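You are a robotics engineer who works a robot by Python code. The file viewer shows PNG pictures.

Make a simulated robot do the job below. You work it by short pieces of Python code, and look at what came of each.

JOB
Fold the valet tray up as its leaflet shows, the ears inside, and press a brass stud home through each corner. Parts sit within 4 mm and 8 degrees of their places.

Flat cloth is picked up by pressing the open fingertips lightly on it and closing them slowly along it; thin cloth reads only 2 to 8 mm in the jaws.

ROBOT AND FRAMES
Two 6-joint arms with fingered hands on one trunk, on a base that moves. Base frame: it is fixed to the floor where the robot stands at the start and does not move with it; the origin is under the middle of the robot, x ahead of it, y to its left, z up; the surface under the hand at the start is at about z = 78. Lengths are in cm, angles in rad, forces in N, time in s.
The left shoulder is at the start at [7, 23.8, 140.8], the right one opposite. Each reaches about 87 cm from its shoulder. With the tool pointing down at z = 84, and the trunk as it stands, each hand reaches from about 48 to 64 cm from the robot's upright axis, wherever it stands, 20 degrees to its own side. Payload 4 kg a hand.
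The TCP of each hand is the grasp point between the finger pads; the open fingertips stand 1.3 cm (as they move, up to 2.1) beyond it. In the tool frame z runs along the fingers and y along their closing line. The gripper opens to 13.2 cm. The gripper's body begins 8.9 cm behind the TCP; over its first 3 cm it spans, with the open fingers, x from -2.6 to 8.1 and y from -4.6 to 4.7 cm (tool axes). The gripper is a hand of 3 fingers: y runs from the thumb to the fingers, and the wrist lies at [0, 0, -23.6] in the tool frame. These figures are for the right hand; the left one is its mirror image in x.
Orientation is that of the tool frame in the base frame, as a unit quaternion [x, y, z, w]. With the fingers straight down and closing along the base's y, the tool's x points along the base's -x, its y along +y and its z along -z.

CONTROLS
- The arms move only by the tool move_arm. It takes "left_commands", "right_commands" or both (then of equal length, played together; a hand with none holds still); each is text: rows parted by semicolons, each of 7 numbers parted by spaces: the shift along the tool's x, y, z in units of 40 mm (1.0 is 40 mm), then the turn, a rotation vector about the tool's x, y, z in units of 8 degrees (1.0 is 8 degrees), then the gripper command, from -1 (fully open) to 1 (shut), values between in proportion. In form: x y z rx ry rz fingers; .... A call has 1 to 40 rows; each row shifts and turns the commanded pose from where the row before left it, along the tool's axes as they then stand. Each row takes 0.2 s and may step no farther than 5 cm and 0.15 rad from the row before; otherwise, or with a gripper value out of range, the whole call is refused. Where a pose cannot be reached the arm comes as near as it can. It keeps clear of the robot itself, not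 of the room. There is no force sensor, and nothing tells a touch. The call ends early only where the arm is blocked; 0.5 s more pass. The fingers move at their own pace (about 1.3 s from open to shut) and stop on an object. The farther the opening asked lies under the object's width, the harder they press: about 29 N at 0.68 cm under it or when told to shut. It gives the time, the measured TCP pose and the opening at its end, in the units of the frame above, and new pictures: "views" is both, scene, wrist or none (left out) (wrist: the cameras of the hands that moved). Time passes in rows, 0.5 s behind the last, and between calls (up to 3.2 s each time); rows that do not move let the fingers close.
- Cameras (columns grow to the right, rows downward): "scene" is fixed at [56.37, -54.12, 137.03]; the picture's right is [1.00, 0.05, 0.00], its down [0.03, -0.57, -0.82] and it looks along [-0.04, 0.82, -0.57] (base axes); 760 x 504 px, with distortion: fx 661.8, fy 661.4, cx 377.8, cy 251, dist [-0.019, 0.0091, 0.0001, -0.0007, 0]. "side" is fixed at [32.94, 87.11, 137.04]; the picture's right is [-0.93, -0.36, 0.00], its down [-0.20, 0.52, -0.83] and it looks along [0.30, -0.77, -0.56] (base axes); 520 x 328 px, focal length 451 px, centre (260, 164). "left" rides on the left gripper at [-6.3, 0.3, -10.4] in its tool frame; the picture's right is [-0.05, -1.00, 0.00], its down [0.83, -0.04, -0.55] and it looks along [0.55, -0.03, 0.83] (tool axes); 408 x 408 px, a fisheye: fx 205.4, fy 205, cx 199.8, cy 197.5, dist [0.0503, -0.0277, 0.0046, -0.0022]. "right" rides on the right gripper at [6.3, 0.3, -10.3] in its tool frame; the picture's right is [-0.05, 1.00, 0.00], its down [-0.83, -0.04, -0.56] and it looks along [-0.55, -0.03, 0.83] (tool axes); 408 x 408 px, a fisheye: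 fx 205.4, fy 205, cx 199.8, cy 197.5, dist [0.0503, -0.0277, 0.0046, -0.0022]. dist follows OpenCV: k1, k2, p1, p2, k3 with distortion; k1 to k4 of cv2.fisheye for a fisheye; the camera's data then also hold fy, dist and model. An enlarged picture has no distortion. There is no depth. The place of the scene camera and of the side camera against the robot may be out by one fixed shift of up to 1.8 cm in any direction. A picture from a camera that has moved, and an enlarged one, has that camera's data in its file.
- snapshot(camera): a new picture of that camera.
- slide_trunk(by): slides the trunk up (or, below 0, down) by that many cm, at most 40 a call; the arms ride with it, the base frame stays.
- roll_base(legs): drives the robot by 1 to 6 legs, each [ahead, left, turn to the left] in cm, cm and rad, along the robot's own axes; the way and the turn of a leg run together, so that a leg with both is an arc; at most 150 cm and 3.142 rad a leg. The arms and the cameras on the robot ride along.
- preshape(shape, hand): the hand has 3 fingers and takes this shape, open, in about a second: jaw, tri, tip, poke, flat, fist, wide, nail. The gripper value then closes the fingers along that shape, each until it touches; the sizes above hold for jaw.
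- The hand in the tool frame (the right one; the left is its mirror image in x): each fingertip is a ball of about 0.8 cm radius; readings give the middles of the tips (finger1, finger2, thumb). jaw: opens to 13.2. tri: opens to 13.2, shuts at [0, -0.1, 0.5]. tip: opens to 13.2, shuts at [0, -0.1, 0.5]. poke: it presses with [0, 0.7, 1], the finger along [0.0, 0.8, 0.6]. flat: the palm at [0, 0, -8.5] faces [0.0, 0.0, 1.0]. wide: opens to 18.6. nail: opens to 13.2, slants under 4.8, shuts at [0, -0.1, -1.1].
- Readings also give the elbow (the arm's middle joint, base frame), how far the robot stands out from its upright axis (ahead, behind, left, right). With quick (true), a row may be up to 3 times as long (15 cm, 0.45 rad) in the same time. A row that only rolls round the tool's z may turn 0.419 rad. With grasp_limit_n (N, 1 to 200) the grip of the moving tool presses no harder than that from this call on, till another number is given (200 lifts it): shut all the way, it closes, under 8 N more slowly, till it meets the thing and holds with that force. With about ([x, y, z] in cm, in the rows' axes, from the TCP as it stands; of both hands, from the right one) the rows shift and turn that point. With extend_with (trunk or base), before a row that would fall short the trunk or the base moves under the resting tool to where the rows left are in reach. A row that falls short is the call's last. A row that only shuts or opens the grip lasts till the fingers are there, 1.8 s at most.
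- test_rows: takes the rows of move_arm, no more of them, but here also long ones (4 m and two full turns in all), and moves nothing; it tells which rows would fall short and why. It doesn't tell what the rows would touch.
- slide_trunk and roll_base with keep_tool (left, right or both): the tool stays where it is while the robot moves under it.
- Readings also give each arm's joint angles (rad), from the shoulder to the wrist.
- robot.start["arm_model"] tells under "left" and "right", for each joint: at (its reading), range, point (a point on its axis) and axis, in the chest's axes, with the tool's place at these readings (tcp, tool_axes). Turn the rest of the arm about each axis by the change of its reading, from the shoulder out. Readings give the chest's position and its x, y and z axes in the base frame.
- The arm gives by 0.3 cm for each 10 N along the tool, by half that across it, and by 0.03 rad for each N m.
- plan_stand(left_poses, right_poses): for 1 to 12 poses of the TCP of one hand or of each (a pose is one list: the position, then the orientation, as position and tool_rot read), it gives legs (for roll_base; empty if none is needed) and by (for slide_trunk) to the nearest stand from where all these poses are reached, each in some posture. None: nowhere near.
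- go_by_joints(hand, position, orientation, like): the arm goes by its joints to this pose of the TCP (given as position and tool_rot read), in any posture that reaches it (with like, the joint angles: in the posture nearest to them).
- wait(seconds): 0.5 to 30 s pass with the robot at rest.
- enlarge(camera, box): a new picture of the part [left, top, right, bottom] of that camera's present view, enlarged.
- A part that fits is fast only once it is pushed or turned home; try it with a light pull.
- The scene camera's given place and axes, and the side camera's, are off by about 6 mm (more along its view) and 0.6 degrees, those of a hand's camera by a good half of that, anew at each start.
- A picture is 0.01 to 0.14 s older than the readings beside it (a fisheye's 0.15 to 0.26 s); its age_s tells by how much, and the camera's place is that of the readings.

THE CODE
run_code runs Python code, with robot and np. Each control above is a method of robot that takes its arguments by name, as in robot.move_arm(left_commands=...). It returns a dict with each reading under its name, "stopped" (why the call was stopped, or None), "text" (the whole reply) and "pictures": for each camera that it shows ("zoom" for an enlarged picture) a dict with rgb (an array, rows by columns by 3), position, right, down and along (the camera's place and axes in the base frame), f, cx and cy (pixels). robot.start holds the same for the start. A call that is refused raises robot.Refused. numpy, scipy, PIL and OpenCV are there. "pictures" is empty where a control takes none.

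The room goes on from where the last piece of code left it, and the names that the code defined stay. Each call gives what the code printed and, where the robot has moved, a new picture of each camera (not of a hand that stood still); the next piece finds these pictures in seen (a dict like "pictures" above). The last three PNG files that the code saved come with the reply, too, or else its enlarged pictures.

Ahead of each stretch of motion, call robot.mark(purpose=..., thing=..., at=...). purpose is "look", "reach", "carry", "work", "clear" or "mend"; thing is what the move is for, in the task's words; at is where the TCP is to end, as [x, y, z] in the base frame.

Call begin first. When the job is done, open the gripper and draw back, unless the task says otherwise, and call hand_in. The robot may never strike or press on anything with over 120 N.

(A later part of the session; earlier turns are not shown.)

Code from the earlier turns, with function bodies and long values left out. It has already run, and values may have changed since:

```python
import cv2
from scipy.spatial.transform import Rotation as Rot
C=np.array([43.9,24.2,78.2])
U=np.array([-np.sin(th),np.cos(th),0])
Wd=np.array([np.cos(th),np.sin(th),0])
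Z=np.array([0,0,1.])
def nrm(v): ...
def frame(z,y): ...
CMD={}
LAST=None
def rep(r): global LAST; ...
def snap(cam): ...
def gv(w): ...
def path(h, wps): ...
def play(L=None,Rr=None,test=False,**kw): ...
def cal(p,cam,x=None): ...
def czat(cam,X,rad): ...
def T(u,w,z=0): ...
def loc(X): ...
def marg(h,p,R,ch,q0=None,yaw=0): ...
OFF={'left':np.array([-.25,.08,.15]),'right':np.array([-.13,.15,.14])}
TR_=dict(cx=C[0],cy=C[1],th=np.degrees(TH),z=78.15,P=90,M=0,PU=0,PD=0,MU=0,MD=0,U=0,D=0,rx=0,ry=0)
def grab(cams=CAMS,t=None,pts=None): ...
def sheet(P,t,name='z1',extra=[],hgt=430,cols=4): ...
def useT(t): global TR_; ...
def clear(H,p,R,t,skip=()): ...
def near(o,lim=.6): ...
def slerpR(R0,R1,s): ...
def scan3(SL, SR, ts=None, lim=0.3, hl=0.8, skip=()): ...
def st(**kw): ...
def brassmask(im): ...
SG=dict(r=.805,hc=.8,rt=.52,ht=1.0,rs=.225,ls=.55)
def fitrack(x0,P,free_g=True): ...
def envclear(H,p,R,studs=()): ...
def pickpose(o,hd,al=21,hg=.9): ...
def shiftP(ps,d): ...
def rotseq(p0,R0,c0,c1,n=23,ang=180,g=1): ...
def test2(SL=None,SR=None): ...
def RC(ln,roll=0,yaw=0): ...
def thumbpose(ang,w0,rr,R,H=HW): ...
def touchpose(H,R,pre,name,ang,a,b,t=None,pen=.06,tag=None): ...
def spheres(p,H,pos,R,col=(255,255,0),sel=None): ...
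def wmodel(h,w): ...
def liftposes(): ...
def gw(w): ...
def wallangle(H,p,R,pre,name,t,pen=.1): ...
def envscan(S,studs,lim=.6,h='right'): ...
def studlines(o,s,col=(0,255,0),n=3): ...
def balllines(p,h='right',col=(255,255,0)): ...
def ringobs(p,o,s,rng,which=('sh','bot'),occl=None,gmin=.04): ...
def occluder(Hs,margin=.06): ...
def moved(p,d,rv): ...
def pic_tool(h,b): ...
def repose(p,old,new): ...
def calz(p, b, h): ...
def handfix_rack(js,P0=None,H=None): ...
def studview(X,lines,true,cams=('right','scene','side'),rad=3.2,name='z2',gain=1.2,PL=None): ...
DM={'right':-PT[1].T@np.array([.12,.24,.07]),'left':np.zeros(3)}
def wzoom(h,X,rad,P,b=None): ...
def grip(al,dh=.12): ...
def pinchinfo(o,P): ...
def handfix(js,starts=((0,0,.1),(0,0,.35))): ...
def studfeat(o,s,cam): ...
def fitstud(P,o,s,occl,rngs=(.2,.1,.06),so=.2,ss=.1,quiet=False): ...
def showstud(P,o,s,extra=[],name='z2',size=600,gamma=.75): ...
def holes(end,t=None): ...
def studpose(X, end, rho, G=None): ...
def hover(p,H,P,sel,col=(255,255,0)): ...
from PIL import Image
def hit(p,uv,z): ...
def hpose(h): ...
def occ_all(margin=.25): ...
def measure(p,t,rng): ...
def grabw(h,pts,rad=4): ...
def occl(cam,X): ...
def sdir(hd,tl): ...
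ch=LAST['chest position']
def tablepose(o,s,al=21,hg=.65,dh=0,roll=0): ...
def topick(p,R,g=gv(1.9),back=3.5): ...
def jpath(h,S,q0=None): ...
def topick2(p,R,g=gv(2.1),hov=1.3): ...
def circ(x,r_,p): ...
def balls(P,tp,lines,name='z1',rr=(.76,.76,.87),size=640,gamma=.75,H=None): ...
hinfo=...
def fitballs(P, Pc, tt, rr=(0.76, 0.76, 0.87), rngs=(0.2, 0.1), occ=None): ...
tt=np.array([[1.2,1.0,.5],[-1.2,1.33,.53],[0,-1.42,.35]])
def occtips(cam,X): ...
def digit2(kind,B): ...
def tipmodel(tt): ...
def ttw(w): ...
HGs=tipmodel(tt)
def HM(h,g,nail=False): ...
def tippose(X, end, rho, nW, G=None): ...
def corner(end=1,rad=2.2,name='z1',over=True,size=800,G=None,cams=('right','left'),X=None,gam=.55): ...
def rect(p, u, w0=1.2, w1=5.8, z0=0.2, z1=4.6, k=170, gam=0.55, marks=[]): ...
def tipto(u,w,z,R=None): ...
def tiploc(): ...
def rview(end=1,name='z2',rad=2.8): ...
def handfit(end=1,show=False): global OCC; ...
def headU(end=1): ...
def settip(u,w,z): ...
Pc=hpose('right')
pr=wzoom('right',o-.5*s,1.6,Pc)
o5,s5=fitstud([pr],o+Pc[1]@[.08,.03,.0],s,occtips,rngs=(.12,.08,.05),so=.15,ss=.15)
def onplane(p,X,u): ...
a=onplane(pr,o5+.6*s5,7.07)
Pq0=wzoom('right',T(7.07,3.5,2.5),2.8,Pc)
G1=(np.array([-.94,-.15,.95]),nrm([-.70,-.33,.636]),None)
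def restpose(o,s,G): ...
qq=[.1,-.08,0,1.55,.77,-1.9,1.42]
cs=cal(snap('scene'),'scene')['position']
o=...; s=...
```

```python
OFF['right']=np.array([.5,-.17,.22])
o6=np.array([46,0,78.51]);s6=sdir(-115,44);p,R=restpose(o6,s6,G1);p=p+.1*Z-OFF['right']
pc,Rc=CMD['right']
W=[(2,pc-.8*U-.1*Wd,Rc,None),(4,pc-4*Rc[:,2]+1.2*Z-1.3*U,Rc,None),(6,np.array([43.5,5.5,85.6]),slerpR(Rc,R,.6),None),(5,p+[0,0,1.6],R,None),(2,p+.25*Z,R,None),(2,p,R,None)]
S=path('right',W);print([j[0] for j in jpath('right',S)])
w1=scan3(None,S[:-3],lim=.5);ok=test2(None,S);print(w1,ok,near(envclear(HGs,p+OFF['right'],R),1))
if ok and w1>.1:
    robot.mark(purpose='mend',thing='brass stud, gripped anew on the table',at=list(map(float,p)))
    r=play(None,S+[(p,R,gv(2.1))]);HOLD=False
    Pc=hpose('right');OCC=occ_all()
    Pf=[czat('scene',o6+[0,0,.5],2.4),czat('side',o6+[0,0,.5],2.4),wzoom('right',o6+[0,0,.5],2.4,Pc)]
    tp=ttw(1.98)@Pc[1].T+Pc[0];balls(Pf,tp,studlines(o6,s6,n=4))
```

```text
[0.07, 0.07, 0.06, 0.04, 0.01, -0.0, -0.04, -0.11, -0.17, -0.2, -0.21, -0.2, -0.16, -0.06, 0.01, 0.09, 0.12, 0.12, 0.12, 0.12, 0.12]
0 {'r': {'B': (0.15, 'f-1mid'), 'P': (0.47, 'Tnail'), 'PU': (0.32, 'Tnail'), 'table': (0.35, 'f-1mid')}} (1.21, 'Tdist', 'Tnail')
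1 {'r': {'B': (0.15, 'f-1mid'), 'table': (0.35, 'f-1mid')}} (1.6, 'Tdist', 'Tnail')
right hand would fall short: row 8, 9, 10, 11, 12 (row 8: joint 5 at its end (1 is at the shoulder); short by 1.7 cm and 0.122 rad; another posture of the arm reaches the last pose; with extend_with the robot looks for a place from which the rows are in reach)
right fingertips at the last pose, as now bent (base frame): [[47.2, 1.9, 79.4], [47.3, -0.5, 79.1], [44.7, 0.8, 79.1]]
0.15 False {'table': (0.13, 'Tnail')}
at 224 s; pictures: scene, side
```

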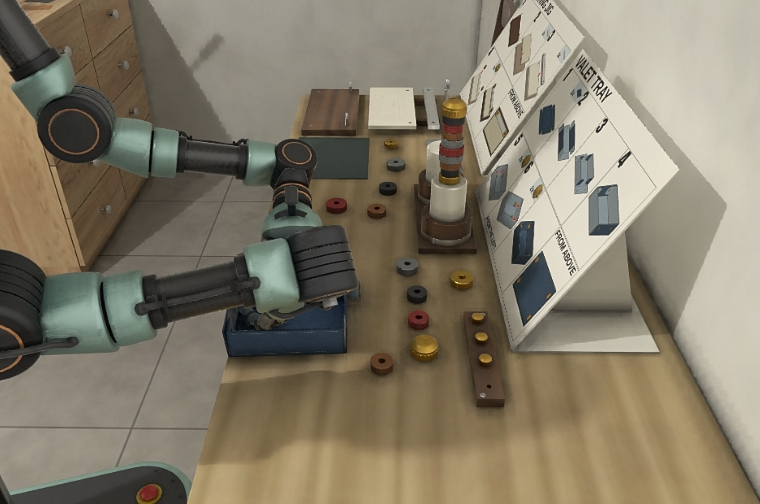

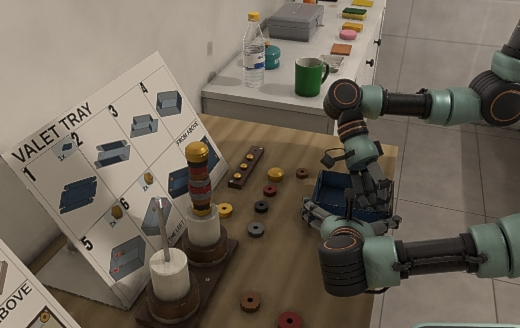

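```python
def fwd(R,deg): return Rot.from_euler('y',-deg,degrees=True).as_matrix()@R
W=[(2,pc-.8*U-.1*Wd,Rc,None),(4,pc-4*Rc[:,2]+1.0*Z-1.6*U,fwd(Rc,3),None),(6,np.array([44,5.3,85.4]),fwd(slerpR(Rc,R,.55),19),None),(5,p+[0,0,1.6],R,None),(2,p+.25*Z,R,None),(2,p,R,None)]
S=path('right',W);print([j[0] for j in jpath('right',S)])
w1=scan3(None,S[:-3],lim=.5);ok=test2(None,S);print(w1,ok)
if ok and w1>.1:
    robot.mark(purpose='mend',thing='brass stud, gripped anew on the table',at=list(map(float,p)))
    r=play(None,S+[(p,R,gv(2.1))]);HOLD=False
    Pc=hpose('right');OCC=occ_all()
    Pf=[czat('scene',o6+[0,0,.5],2.4),czat('side',o6+[0,0,.5],2.4),wzoom('right',o6+[0,0,.5],2.4,Pc)]
    tp=ttw(1.98)@Pc[1].T+Pc[0];balls(Pf,tp,studlines(o6,s6,n=4))
```

```text
[0.07, 0.07, 0.07, 0.05, 0.03, 0.02, -0.01, -0.01, -0.01, -0.02, 0.01, 0.07, 0.07, 0.08, 0.11, 0.14, 0.12, 0.12, 0.12, 0.12, 0.12]
0 {'r': {'B': (0.15, 'f-1mid'), 'P': (0.47, 'Tnail'), 'PU': (0.31, 'Tnail'), 'table': (0.35, 'f-1mid')}} (1.2, 'Tdist', 'Tnail')
1 {'r': {'B': (0.15, 'f-1mid'), 'table': (0.35, 'f-1mid')}} (1.6, 'Tdist', 'Tnail')
Traceback (most recent call last):
  File "code197", line 4, in <module>
    w1=scan3(None,S[:-3],lim=.5);ok=test2(None,S);print(w1,ok)
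                                    ~~~~~^^^^^^^^
  File "code120", line 4, in test2
    t=robot.test_rows(**{h+'_commands':rows(h,s+[s[-1]]*(n-len(s))) for h,s in S.items()})['text']
                                       ~~~~^^^^^^^^^^^^^^^^^^^^^^^^
  File "code12", line 49, in rows
    assert np.linalg.norm(d)<4.99 and np.linalg.norm(rv)<.1499,(h,len(out),np.linalg.norm(d),np.linalg.norm(rv))
           ^^^^^^^^^^^^^^^^^^^^^^^^^^^^^^^^^^^^^^^^^^^^^^^^^^^
AssertionError: ('right', 6, np.float64(1.3785541457162978), np.float64(0.15164288201443685))
at 224 s; pictures: none, as the robot has not moved
```

```python
W=[(2,pc-.8*U-.1*Wd,Rc,None),(4,pc-4*Rc[:,2]+1.0*Z-1.8*U,fwd(Rc,5),None),(7,np.array([44.5,5.3,85.4]),fwd(slerpR(Rc,R,.55),20),None),(6,p+[0,0,1.6],R,None),(2,p+.25*Z,R,None),(1,p,R,None)]
S=path('right',W);print([j[0] for j in jpath('right',S)])
w1=scan3(None,S[:-3],lim=.5);ok=test2(None,S);print(w1,ok)
if ok and w1>.1:
    robot.mark(purpose='mend',thing='brass stud, gripped anew on the table',at=list(map(float,p)))
    r=play(None,S+[S[-1],(p,R,gv(2.1))]);HOLD=False
    Pc=hpose('right');OCC=occ_all()
    Pf=[czat('scene',o6+[0,0,.5],2.4),czat('side',o6+[0,0,.5],2.4),wzoom('right',o6+[0,0,.5],2.4,Pc)]
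    tp=ttw(1.98)@Pc[1].T+Pc[0];balls(Pf,tp,studlines(o6,s6,n=4))
```

```text
[0.07, 0.07, 0.07, 0.05, 0.03, 0.03, 0.0, -0.02, -0.02, -0.02, 0.0, 0.04, 0.09, 0.08, 0.09, 0.1, 0.12, 0.14, 0.12, 0.12, 0.12, 0.12]
0 {'r': {'B': (0.15, 'f-1mid'), 'P': (0.47, 'Tnail'), 'PU': (0.3, 'Tnail'), 'table': (0.35, 'f-1mid')}} (1.2, 'Tdist', 'Tnail')
1 {'r': {'B': (0.15, 'f-1mid'), 'table': (0.35, 'f-1mid')}} (1.6, 'Tdist', 'Tnail')
0.15 True
t 230.0 stopped None base [-2.07, 6.92, 0.35] chest [-1.57, 6.76, 128.65]
left [40.67 17.61 80.23] err [ 0.27 -0.17  0.03] rot [0.1 0.3 0.1] w 15.8 [[-1.23, 8.57, -0.22], [1.22, 8.79, -0.28], [-0.07, -8.91, -0.39]] [0.272, -0.127, 0.0, 1.054, 1.068, -1.627, -0.274]
right [46.1   0.63 79.48] err [ 0.51 -0.39  0.05] rot [-0.2  0.2  0.2] w 2.07 [[1.18, 1.63, 0.43], [-1.22, 1.78, 0.51], [0.04, -1.84, 0.35]] [-0.03, -0.028, 0.0, 1.904, 0.017, -1.761, 0.391]
at 230 s; pictures: scene, right, side, z1.png
```

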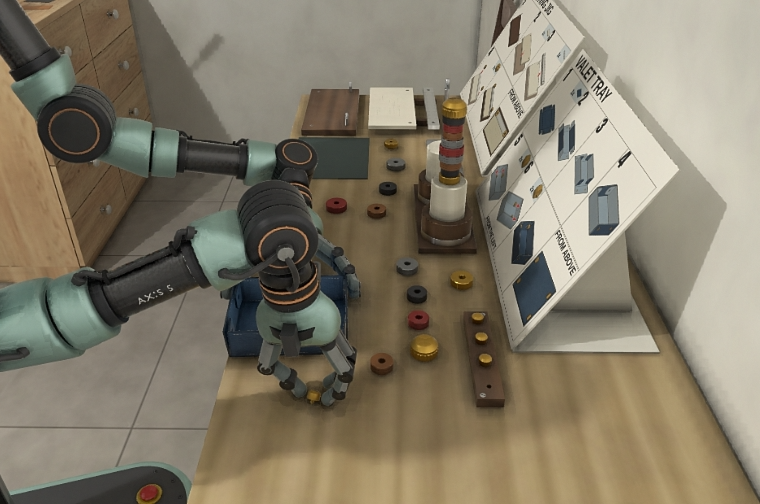

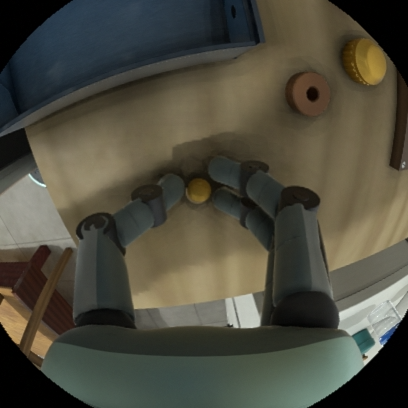

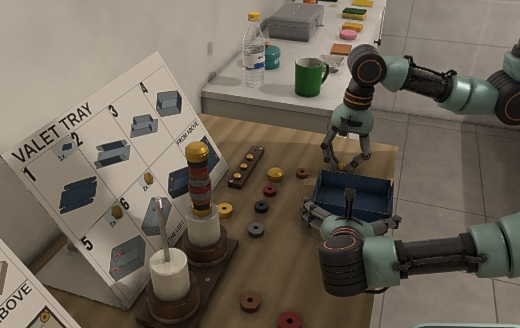

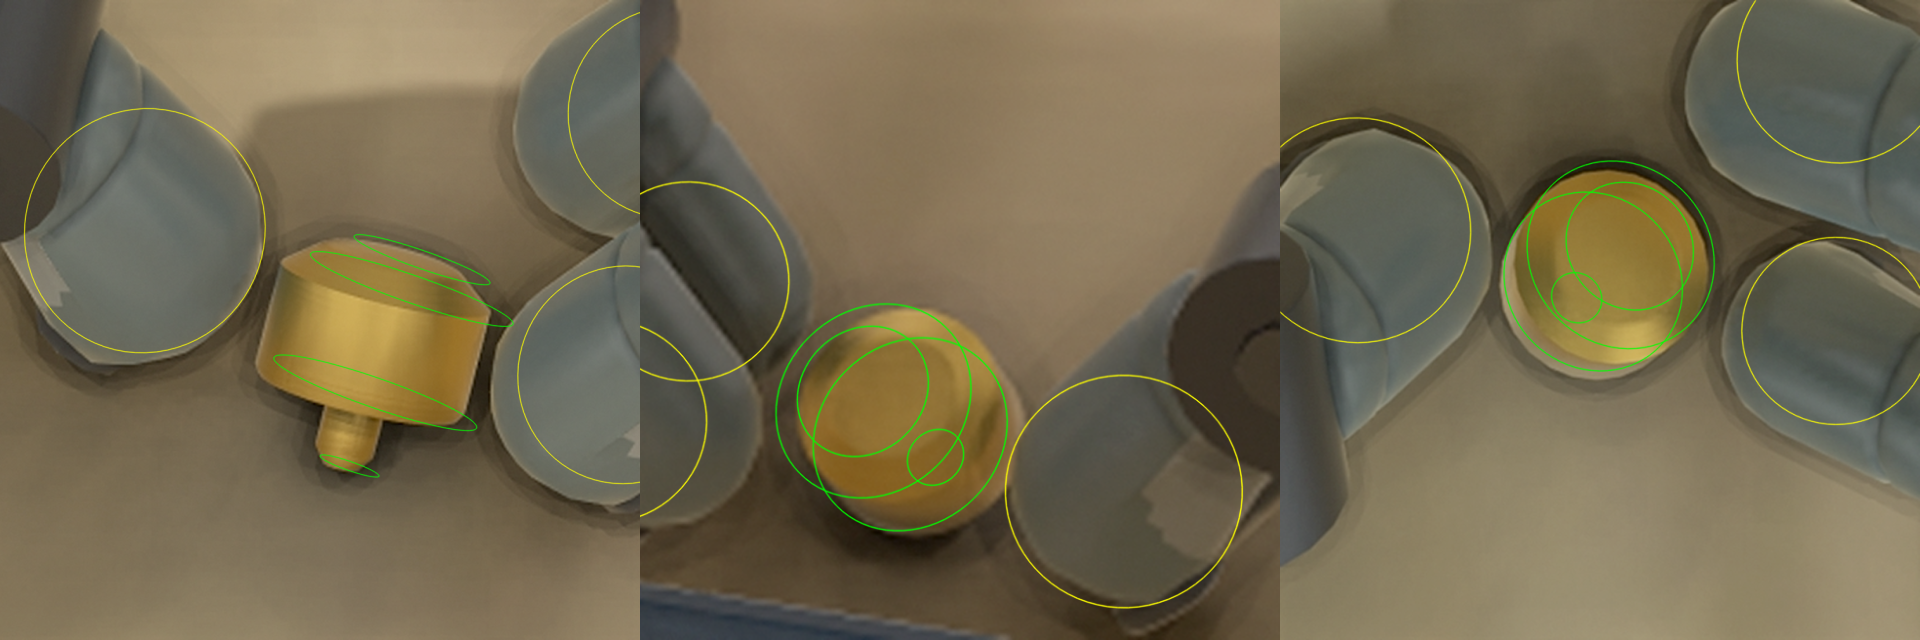

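```python
tt=np.array(LAST['right_fingertips']);tt[0,1]=1.5;tt[1,1]=1.72;tt[2]=[0,-1.86,.42]
dx=fitballs(Pf[:2],Pc,tt);Pt=(Pc[0]+dx,Pc[1]);tp=tt@Pt[1].T+Pt[0]
o7,s7=fitstud(Pf[:2],o6+[-.12,-.03,0],sdir(-110,44),occtips,rngs=(.15,.08,.05),so=.3,ss=.2);print(o7,s7,np.degrees(np.arccos(-s7[2])),np.degrees(np.arctan2(s7[1],s7[0])))
Pf[2]=wzoom('right',o6+[0,0,.5],2.4,Pt)
balls(Pf,tp,studlines(o7,s7,n=4));print(hinfo(tp,o7,s7))
p1=czat('scene',o7+[0,0,.2],1.1);showstud([p1],o7,s7,name='z2',size=900)
```

```text
hand shift [-0.1  -0.1  -0.05] res 0.017 120
stud fit: shift [-0.03  0.01  0.  ] tilt deg [-0.9  3.2] res 0.004 [118, 108]
[4.58733003e+01 3.50633342e-03 7.84842010e+01] [-0.20705167 -0.62083061 -0.75610777] 40.8777411695456 -108.44392990157777
('h finger,thumb', array([0.57, 0.59]), 'radial', array([1.93, 1.88]), 'lateral', 0.24, array([ 0.29,  0.7 , -0.65]))
at 230 s; pictures: z1.png, z2.png
```

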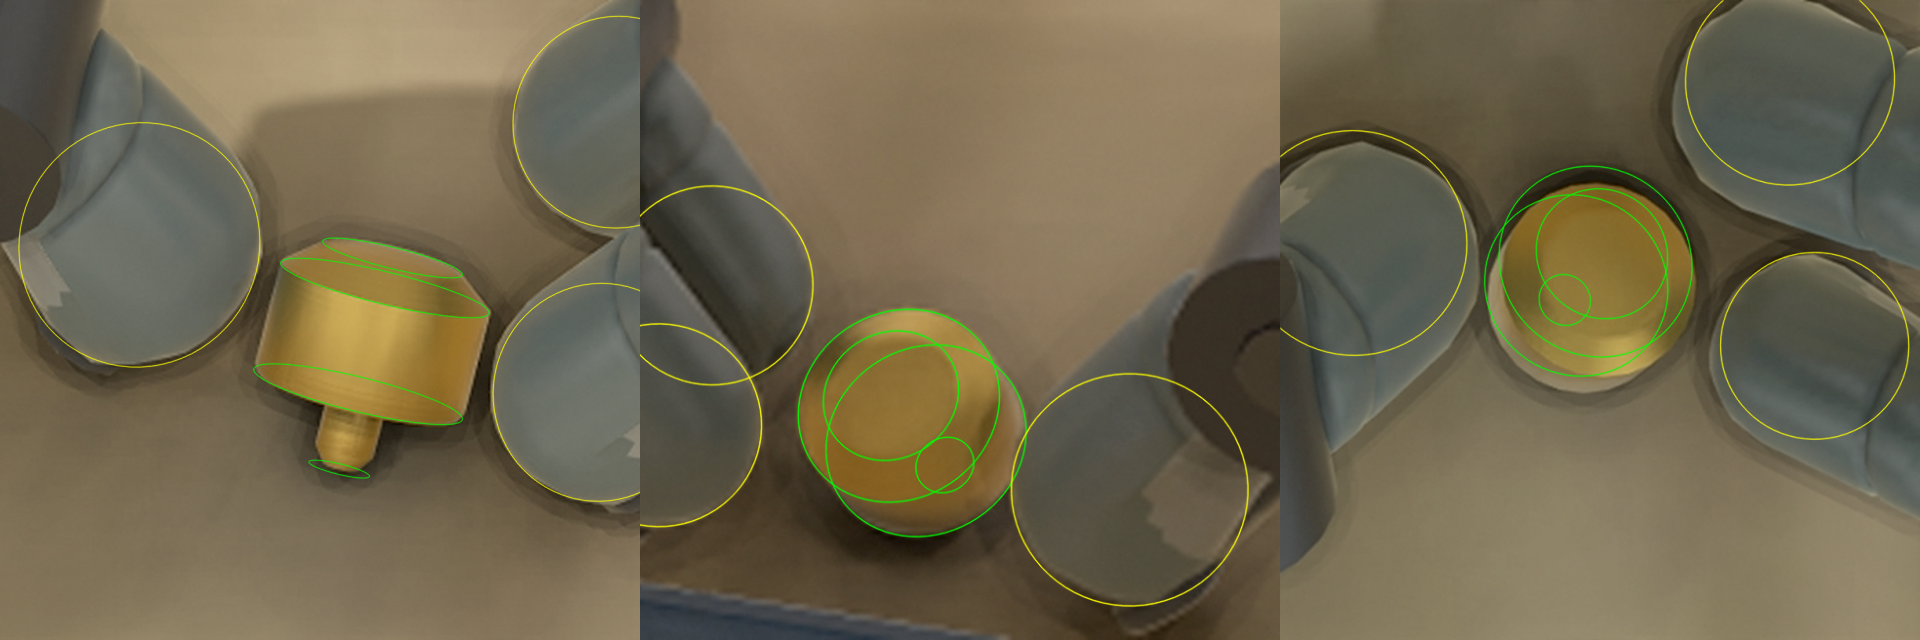

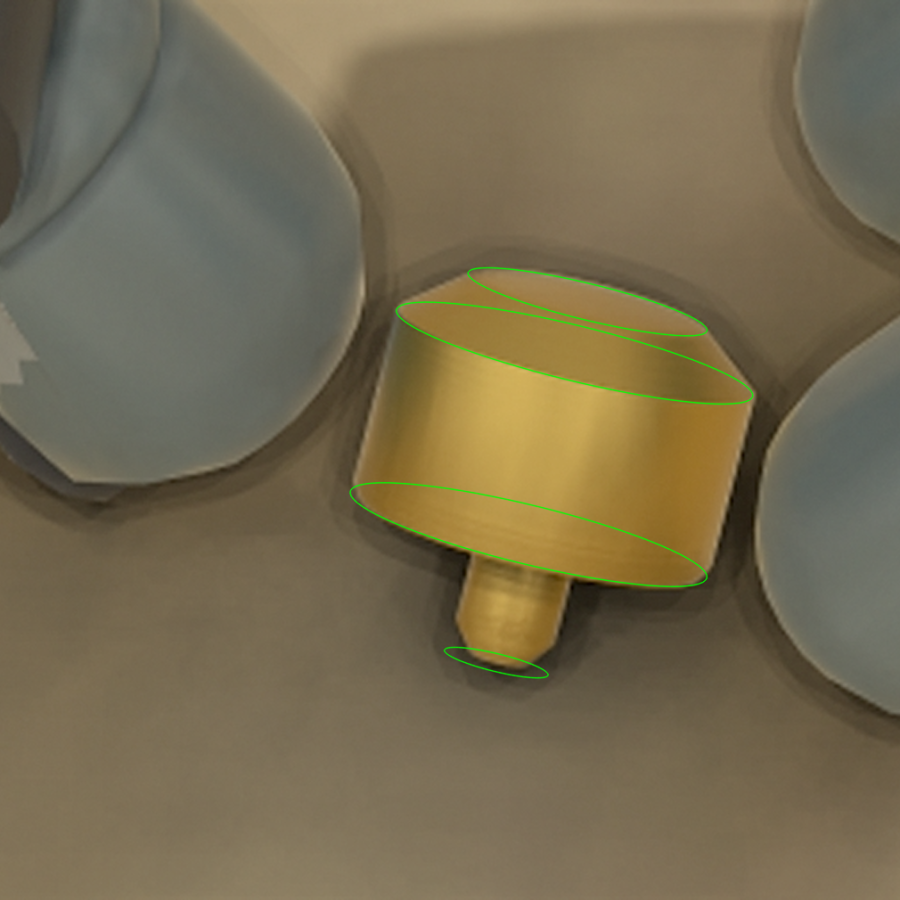

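```python
LS=.53;SG['ls']=.53;SG['rs']=.21
# right camera: fix its sideways calibration on the stud just measured by the fixed cameras
pr=wzoom('right',o7,2.,Pt);pr['cam']='right'
oo,ss=fitstud([pr],o7+.12*pr['down'],s7,occtips,rngs=(.15,.08,.05),so=.2,ss=.01)
c0,c1=o7-.5*s7,oo-.5*ss;ray_=nrm(c0-pr['position']);dd=c1-c0;dd-=ray_*(dd@ray_);print('camera shift (tool)',(Pt[1].T@-dd).round(2))
DM['right']=DM['right']-Pt[1].T@dd
TC=np.array([[1.2,1.02,.5],[-1.2,1.33,.53],[0,-1.42,.37]])
def grip2(al,hT,hf,lat=0):
    v=nrm(TC[1]-TC[2]);L=np.linalg.norm(TC[1]-TC[2]);z=nrm(np.array([0,0,1.])-v*v[2]);q=np.cross(v,z);q*=-np.sign(q[0])
    s=nrm(np.cos(np.radians(al))*q+np.sin(np.radians(al))*z+v*(hT-hf)/L);vh=nrm(v-s*(v@s));n=np.cross(vh,s);n*=np.sign(n[2])
    return TC[2]+vh*(L/2+.055)+hT*s+lat*n,s,None
OFF['right']=OFF['right']+dx
GN=grip2(22,.88,.8);print(GN)
p,R=restpose(o7,s7,GN);p=p-OFF['right'];print(p-CMD['right'][0],near(envclear(tipmodel(ttw(2.)),p+OFF['right'],R),1))
S=path('right',[(3,p,R,None),(1,p,R,None)])
for a in S: print(hinfo(ttw(1.9)@a[1].T+a[0]+OFF['right'],o7,s7)[:6])
if test2(None,S):
    r=play(None,S)
    Pc=hpose('right');Pf=[czat('scene',o7+[0,0,.5],2.4),czat('side',o7+[0,0,.5],2.4)]
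    tt=ttw(1.95);dx=fitballs(Pf[:2],Pc,tt);Pt=(Pc[0]+dx,Pc[1]);tp=tt@Pt[1].T+Pt[0]
    balls(Pf+[wzoom('right',o7+[0,0,.5],2.4,Pt)],tp,studlines(o7,s7,n=4));print('open',hinfo(tp,o7,s7));print('shut',hinfo(TC@Pt[1].T+Pt[0],o7,s7))
```

```text
stud fit: shift [0.02 0.01 0.09] tilt deg [-0.   0.4] res 0.003 [111]
camera shift (tool) [ 0.12 -0.02  0.07]
(array([-1.33674758, -0.29989312,  0.76771078]), array([-0.85215394, -0.36460751,  0.37535987]), None)
[-0.09916022  0.14798026  0.17458477] {'table': (-0.13, 'Tnail')}
('h finger,thumb', array([0.74, 0.65]), 'radial', array([1.89, 1.96]), 'lateral', 0.16)
('h finger,thumb', array([0.87, 0.69]), 'radial', array([1.84, 1.99]), 'lateral', 0.08)
('h finger,thumb', array([0.96, 0.69]), 'radial', array([1.83, 1.99]), 'lateral', -0.01)
('h finger,thumb', array([0.96, 0.69]), 'radial', array([1.83, 1.99]), 'lateral', -0.01)
t 231.2 stopped None base [-2.07, 6.92, 0.35] chest [-1.65, 6.73, 128.7]
left [40.67 17.6  80.23] err [ 0.27 -0.18  0.03] rot [0.1 0.3 0.1] w 15.8 [[-1.23, 8.57, -0.22], [1.22, 8.79, -0.28], [-0.07, -8.91, -0.39]] [0.274, -0.127, 0.0, 1.051, 1.068, -1.627, -0.274]
right [45.96  0.77 79.92] err [ 0.46 -0.4   0.32] rot [0.1 0.1 0.2] w 1.94 [[1.17, 1.87, 0.47], [-1.22, 1.78, 0.51], [0.04, -1.84, 0.35]] [-0.204, 0.267, 0.0, 1.979, 0.565, -1.389, 0.405]
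hand shift [0.01 0.07 0.  ] res 0.04 123
open ('h finger,thumb', array([1.02, 0.73]), 'radial', array([1.85, 2.03]), 'lateral', -0.05, array([ 0.24,  0.72, -0.65]))
shut ('h finger,thumb', array([0.85, 0.93]), 'radial', array([1.43, 1.57]), 'lateral', -0.05, array([ 0.25,  0.72, -0.65]))
at 231 s; pictures: scene, right, side, z1.png
```

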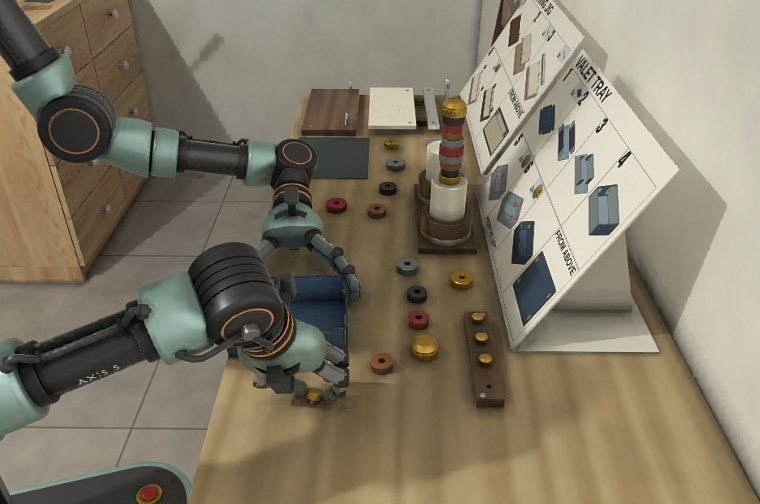

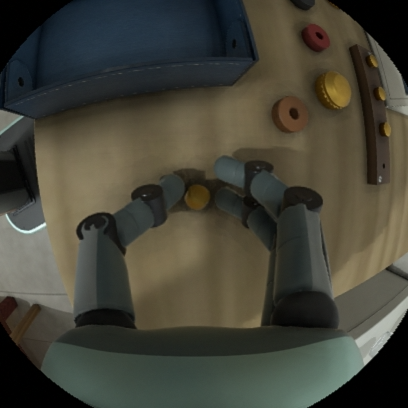

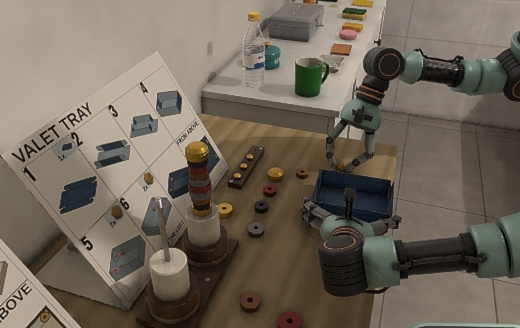

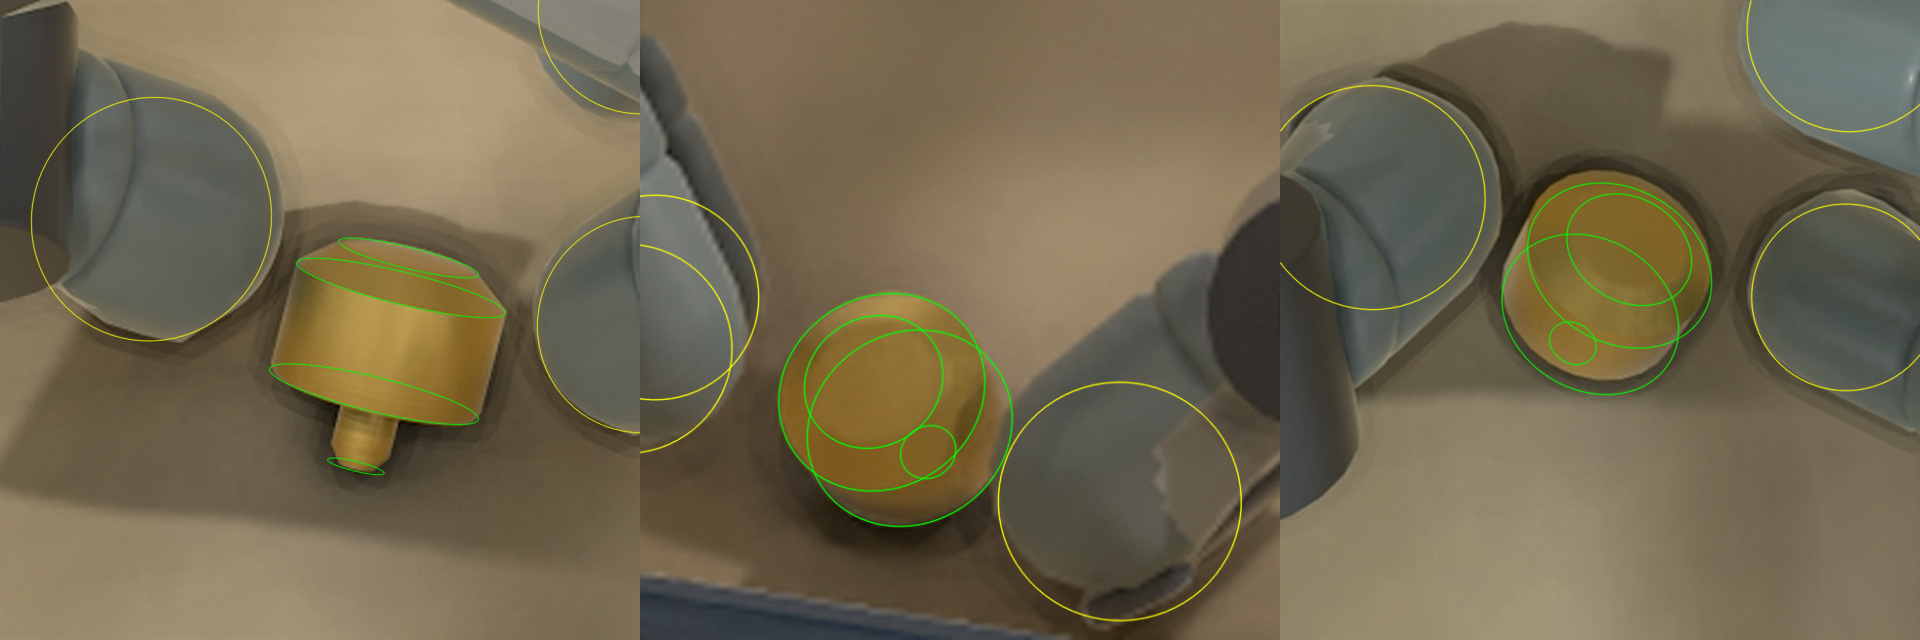

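```python
DM['right']=DM['right']-.62*np.array([.12,-.02,.07])
OFF['right']=OFF['right']+dx
p,R=CMD['right'];p=p+.1*nrm([s7[0],s7[1],0])
S=[(p,R,gv(2.1)),(p,R,gv(.6)),(p+.5*Z,R,gv(.6)),(p+1.1*Z,R,gv(.6)),(p+1.4*Z,R,gv(.6)),(p+1.4*Z,R,gv(.6))]
if test2(None,S):
    r=play(None,S,grasp_limit_n=5);HOLD=True
    def inhand(G,cams=('scene','side'),name='z1',tt=None):
        global Pt,tp
        Pc=hpose('right');o=Pc[0]+Pc[1]@G[0];s=Pc[1]@G[1];tt=TC if tt is None else tt
        Pf=[czat(c,o-.5*s,2.4) for c in cams];dx=fitballs(Pf,Pc,tt);Pt=(Pc[0]+dx,Pc[1]);tp=tt@Pt[1].T+Pt[0]
        Pf.append(wzoom('right',o-.5*s,2.4,Pt));o,s=fitstud(Pf,o+dx,s,occtips,rngs=(.15,.08,.05),so=.3,ss=.15)
        balls(Pf,tp,studlines(o,s,n=4),name=name);print(hinfo(tp,o,s));G=(Pt[1].T@(o-Pt[0]),Pt[1].T@s,None);print(G[0].round(2),G[1].round(3));return G,dx
    G1,dx=inhand(GN)
```

```text
t 233.3 stopped None base [-2.07, 6.92, 0.35] chest [-1.61, 6.71, 128.7]
left [40.67 17.59 80.23] err [ 0.27 -0.19  0.03] rot [0.1 0.3 0.1] w 15.8 [[-1.23, 8.57, -0.22], [1.22, 8.79, -0.28], [-0.07, -8.91, -0.39]] [0.274, -0.127, 0.0, 1.052, 1.068, -1.627, -0.274]
right [45.8   0.76 81.18] err [ 0.34 -0.31  0.18] rot [ 0.1 -0.   0.2] w 0.86 [[1.17, 1.03, 0.35], [-1.18, 1.4, 0.63], [0.01, -1.29, 0.4]] [-0.202, 0.284, 0.0, 2.019, 0.576, -1.419, 0.433]
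hand shift [-0.05 -0.15  0.1 ] res 0.041 118
stud fit: shift [ 0.04 -0.03  0.02] tilt deg [0.2 0.5] res 0.007 [96, 21, 80]
('h finger,thumb', array([0.8 , 0.87]), 'radial', array([1.4 , 1.61]), 'lateral', -0.02, array([ 0.25,  0.72, -0.65]))
[-1.35 -0.25  0.76] [-0.848 -0.366  0.384]
at 233 s; pictures: scene, right, side, z1.png
```

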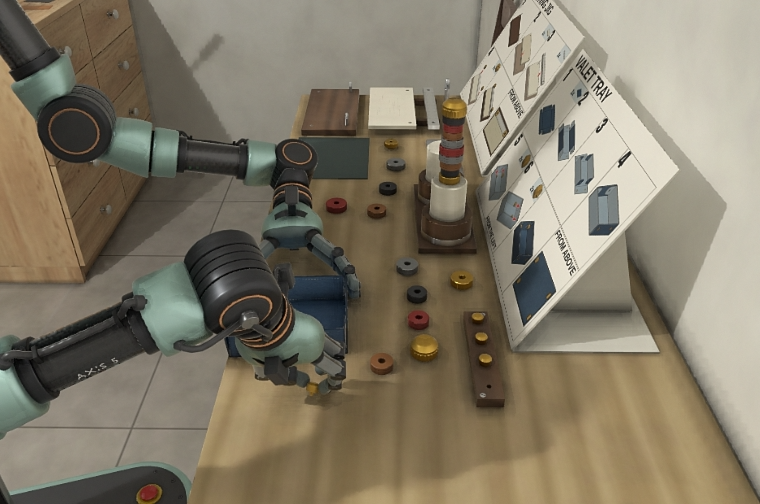

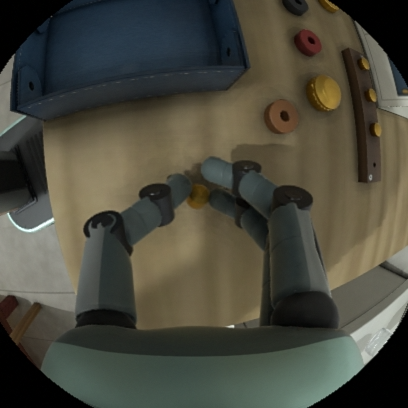

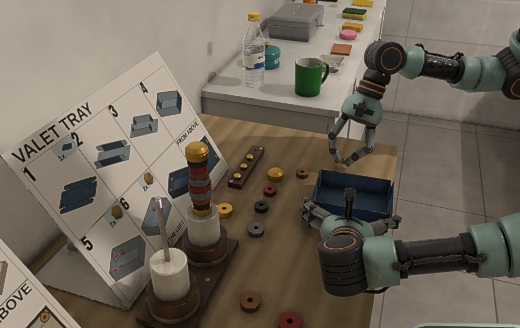

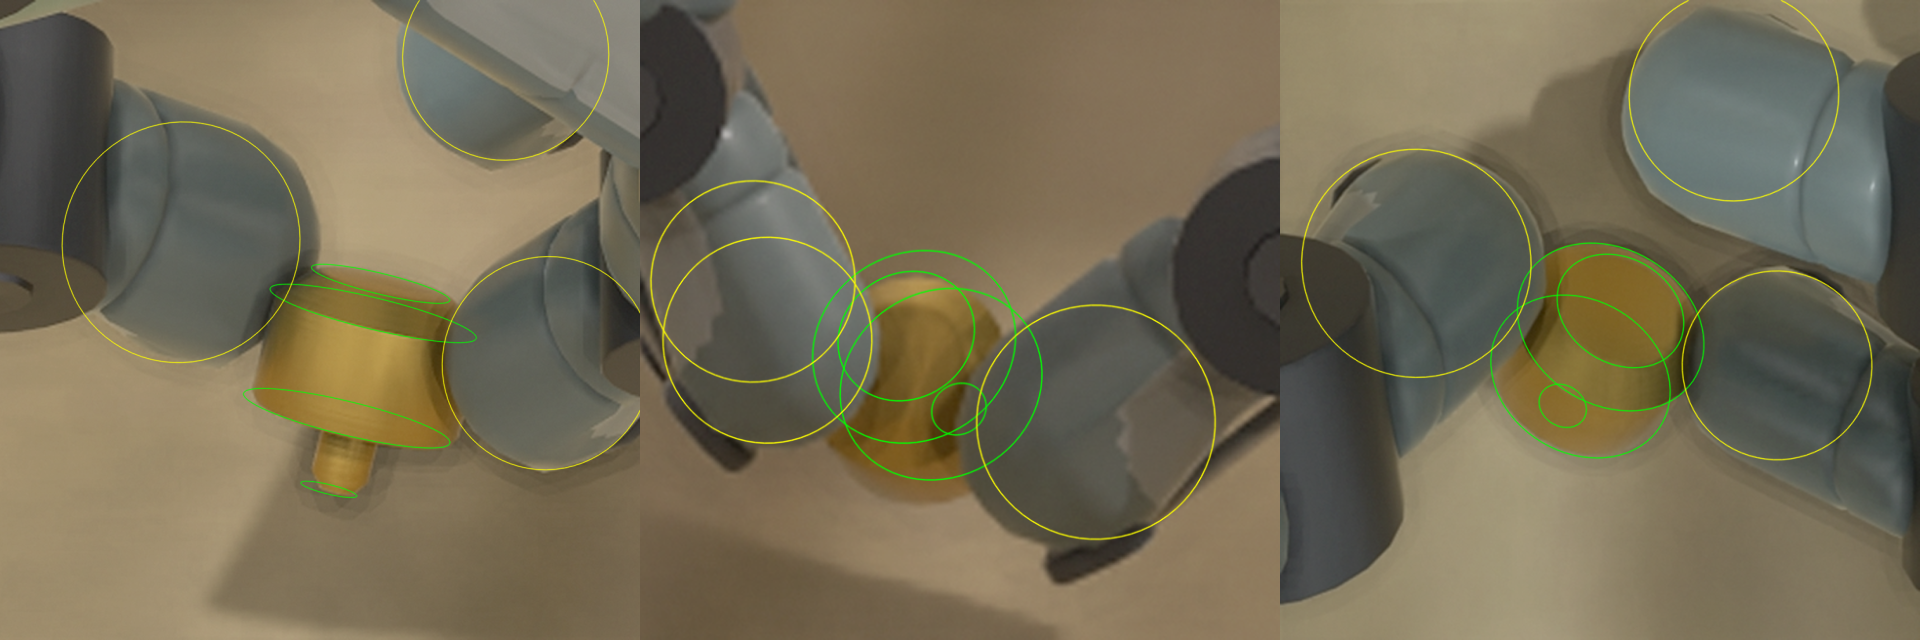

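```python
o_=Pt[0]+Pt[1]@G1[0]
A=[czat('scene',o_+[0,0,.4],1.8),wzoom('right',o_+[0,0,.4],1.8,Pt)]
rep(robot.wait(seconds=2))
B=[czat('scene',o_+[0,0,.4],1.8),wzoom('right',o_+[0,0,.4],1.8,Pt)]
def sq(p,size=480,g=.7): im=(255*(p['rgb']/255.)**g).astype(np.uint8);h,w=im.shape[:2];m=min(h,w);return cv2.resize(im[(h-m)//2:(h+m)//2,(w-m)//2:(w+m)//2],(size,size),interpolation=cv2.INTER_CUBIC)
Image.fromarray(np.vstack([np.hstack([sq(a),sq(b_),np.dstack([sq(a)[...,0],sq(b_)[...,0],sq(b_)[...,0]])]) for a,b_ in zip(A,B)])).save('z1.png')
```

```text
t 235.3 stopped None base [-2.07, 6.92, 0.35] chest [-1.61, 6.72, 128.7]
left [40.68 17.59 80.23] err [ 0.28 -0.19  0.03] rot [0.1 0.3 0.1] w 15.8 [[-1.23, 8.57, -0.22], [1.22, 8.79, -0.28], [-0.07, -8.91, -0.39]] [0.274, -0.127, 0.0, 1.052, 1.068, -1.627, -0.274]
right [45.8   0.76 81.17] err [ 0.34 -0.31  0.17] rot [ 0.1 -0.   0.2] w 0.87 [[1.17, 1.03, 0.35], [-1.16, 1.24, 0.55], [0.01, -1.29, 0.4]] [-0.202, 0.283, 0.0, 2.019, 0.576, -1.419, 0.433]
at 235 s; pictures: scene, side, z1.png
```

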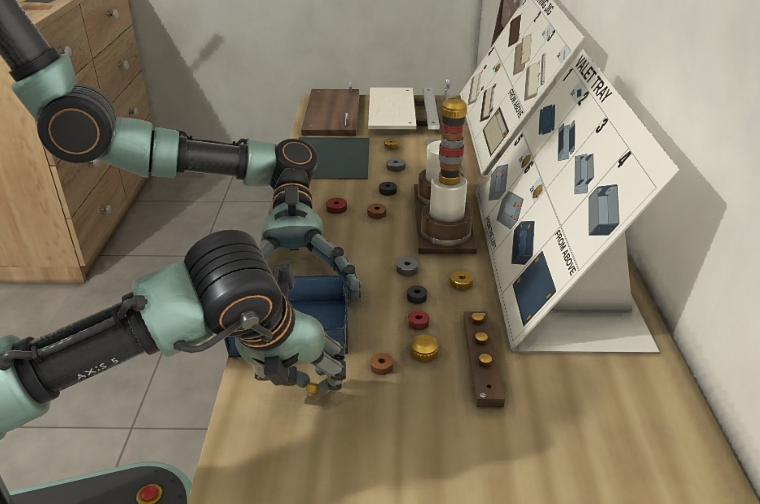

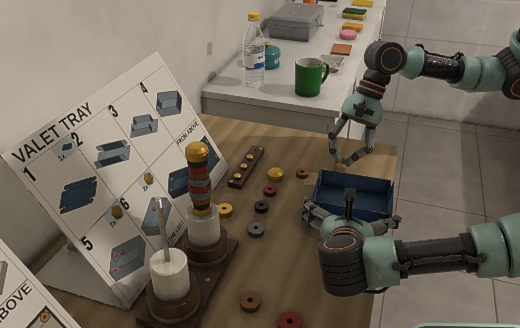

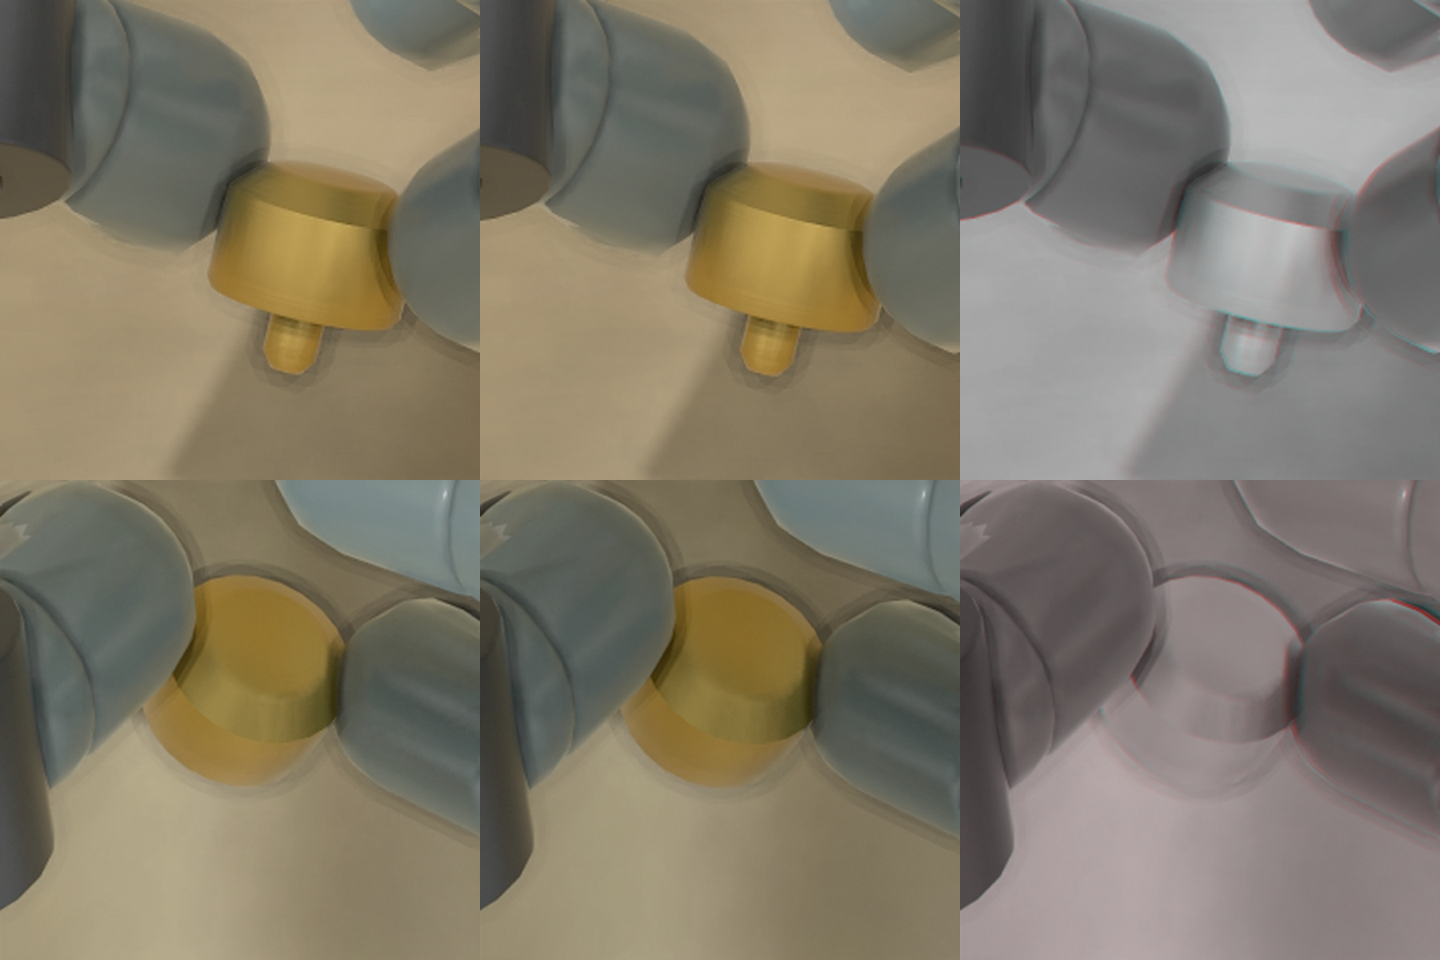

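```python
G1,dx=inhand(G1,tt=np.array([[1.2,1.0,.48],[-1.2,1.27,.55],[0,-1.32,.4]]))
TG=np.array([[1.2,1.0,.48],[-1.2,1.27,.55],[0,-1.32,.4]]);HGs=tipmodel(TG)
OCC=occ_all(.15)
P_=grab(('scene','side'))+grabw('left',[T(7.3,3.5,2.5),T(-7.3,3.5,2.5),T(-7.3,-3.5,2.5),T(7.3,-3.5,2.5),T(0,5.5,3)],5)
t,P2=fit2(P_,['cx','cy','th','P','M','U','D','PU','PD','MU','MD'],st(cx=41.03),rngs=(.3,.2,.1));useT(t)
eh,ey=holes(1);le,ly=loc(eh),loc(ey);print(le,ly)
pl=wzoom('left',eh,2.8,hpose('left'));mk=[(le[1],le[2],.375,(0,255,0)),(ly[1],ly[2],.26,(0,255,255))]
Image.fromarray(np.hstack([rect(pl,le[0],marks=mk),rect(pl,ly[0],marks=mk)])).save('z2.png')
sheet(P2,t,'z3',cols=5,hgt=390)
```

```text
hand shift [-0.06 -0.08  0.04] res 0.031 129
stud fit: shift [-0.01  0.04 -0.12] tilt deg [-0.3 -2.9] res 0.015 [89, 60, 58]
('h finger,thumb', array([0.83, 0.96]), 'radial', array([1.37, 1.49]), 'lateral', 0.06, array([ 0.24,  0.69, -0.69]))
[-1.38 -0.29  0.84] [-0.866 -0.369  0.336]
{'cx': 41.17, 'cy': 13.16, 'th': 95.86, 'P': 87.09, 'M': 90.04, 'U': 87.18, 'D': 90.31, 'PU': 89.51, 'PD': 90.6, 'MU': 88.81, 'MD': 90.09} {'P': 311, 'U': 103, 'M': 241, 'PU': 56, 'MU': 161, 'PD': 67, 'MD': 151, 'D': 118} med res mm 0.15 {'left': [-0.09, 0.02, 0.03], 'scene': [-0.02, 0.01, 0.0], 'side': [-0.0, -0.0, -0.01]}
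[7.14 3.53 2.48] [7.52 3.4  2.4 ]
at 235 s; pictures: z1.png, z2.png, z3.png
```

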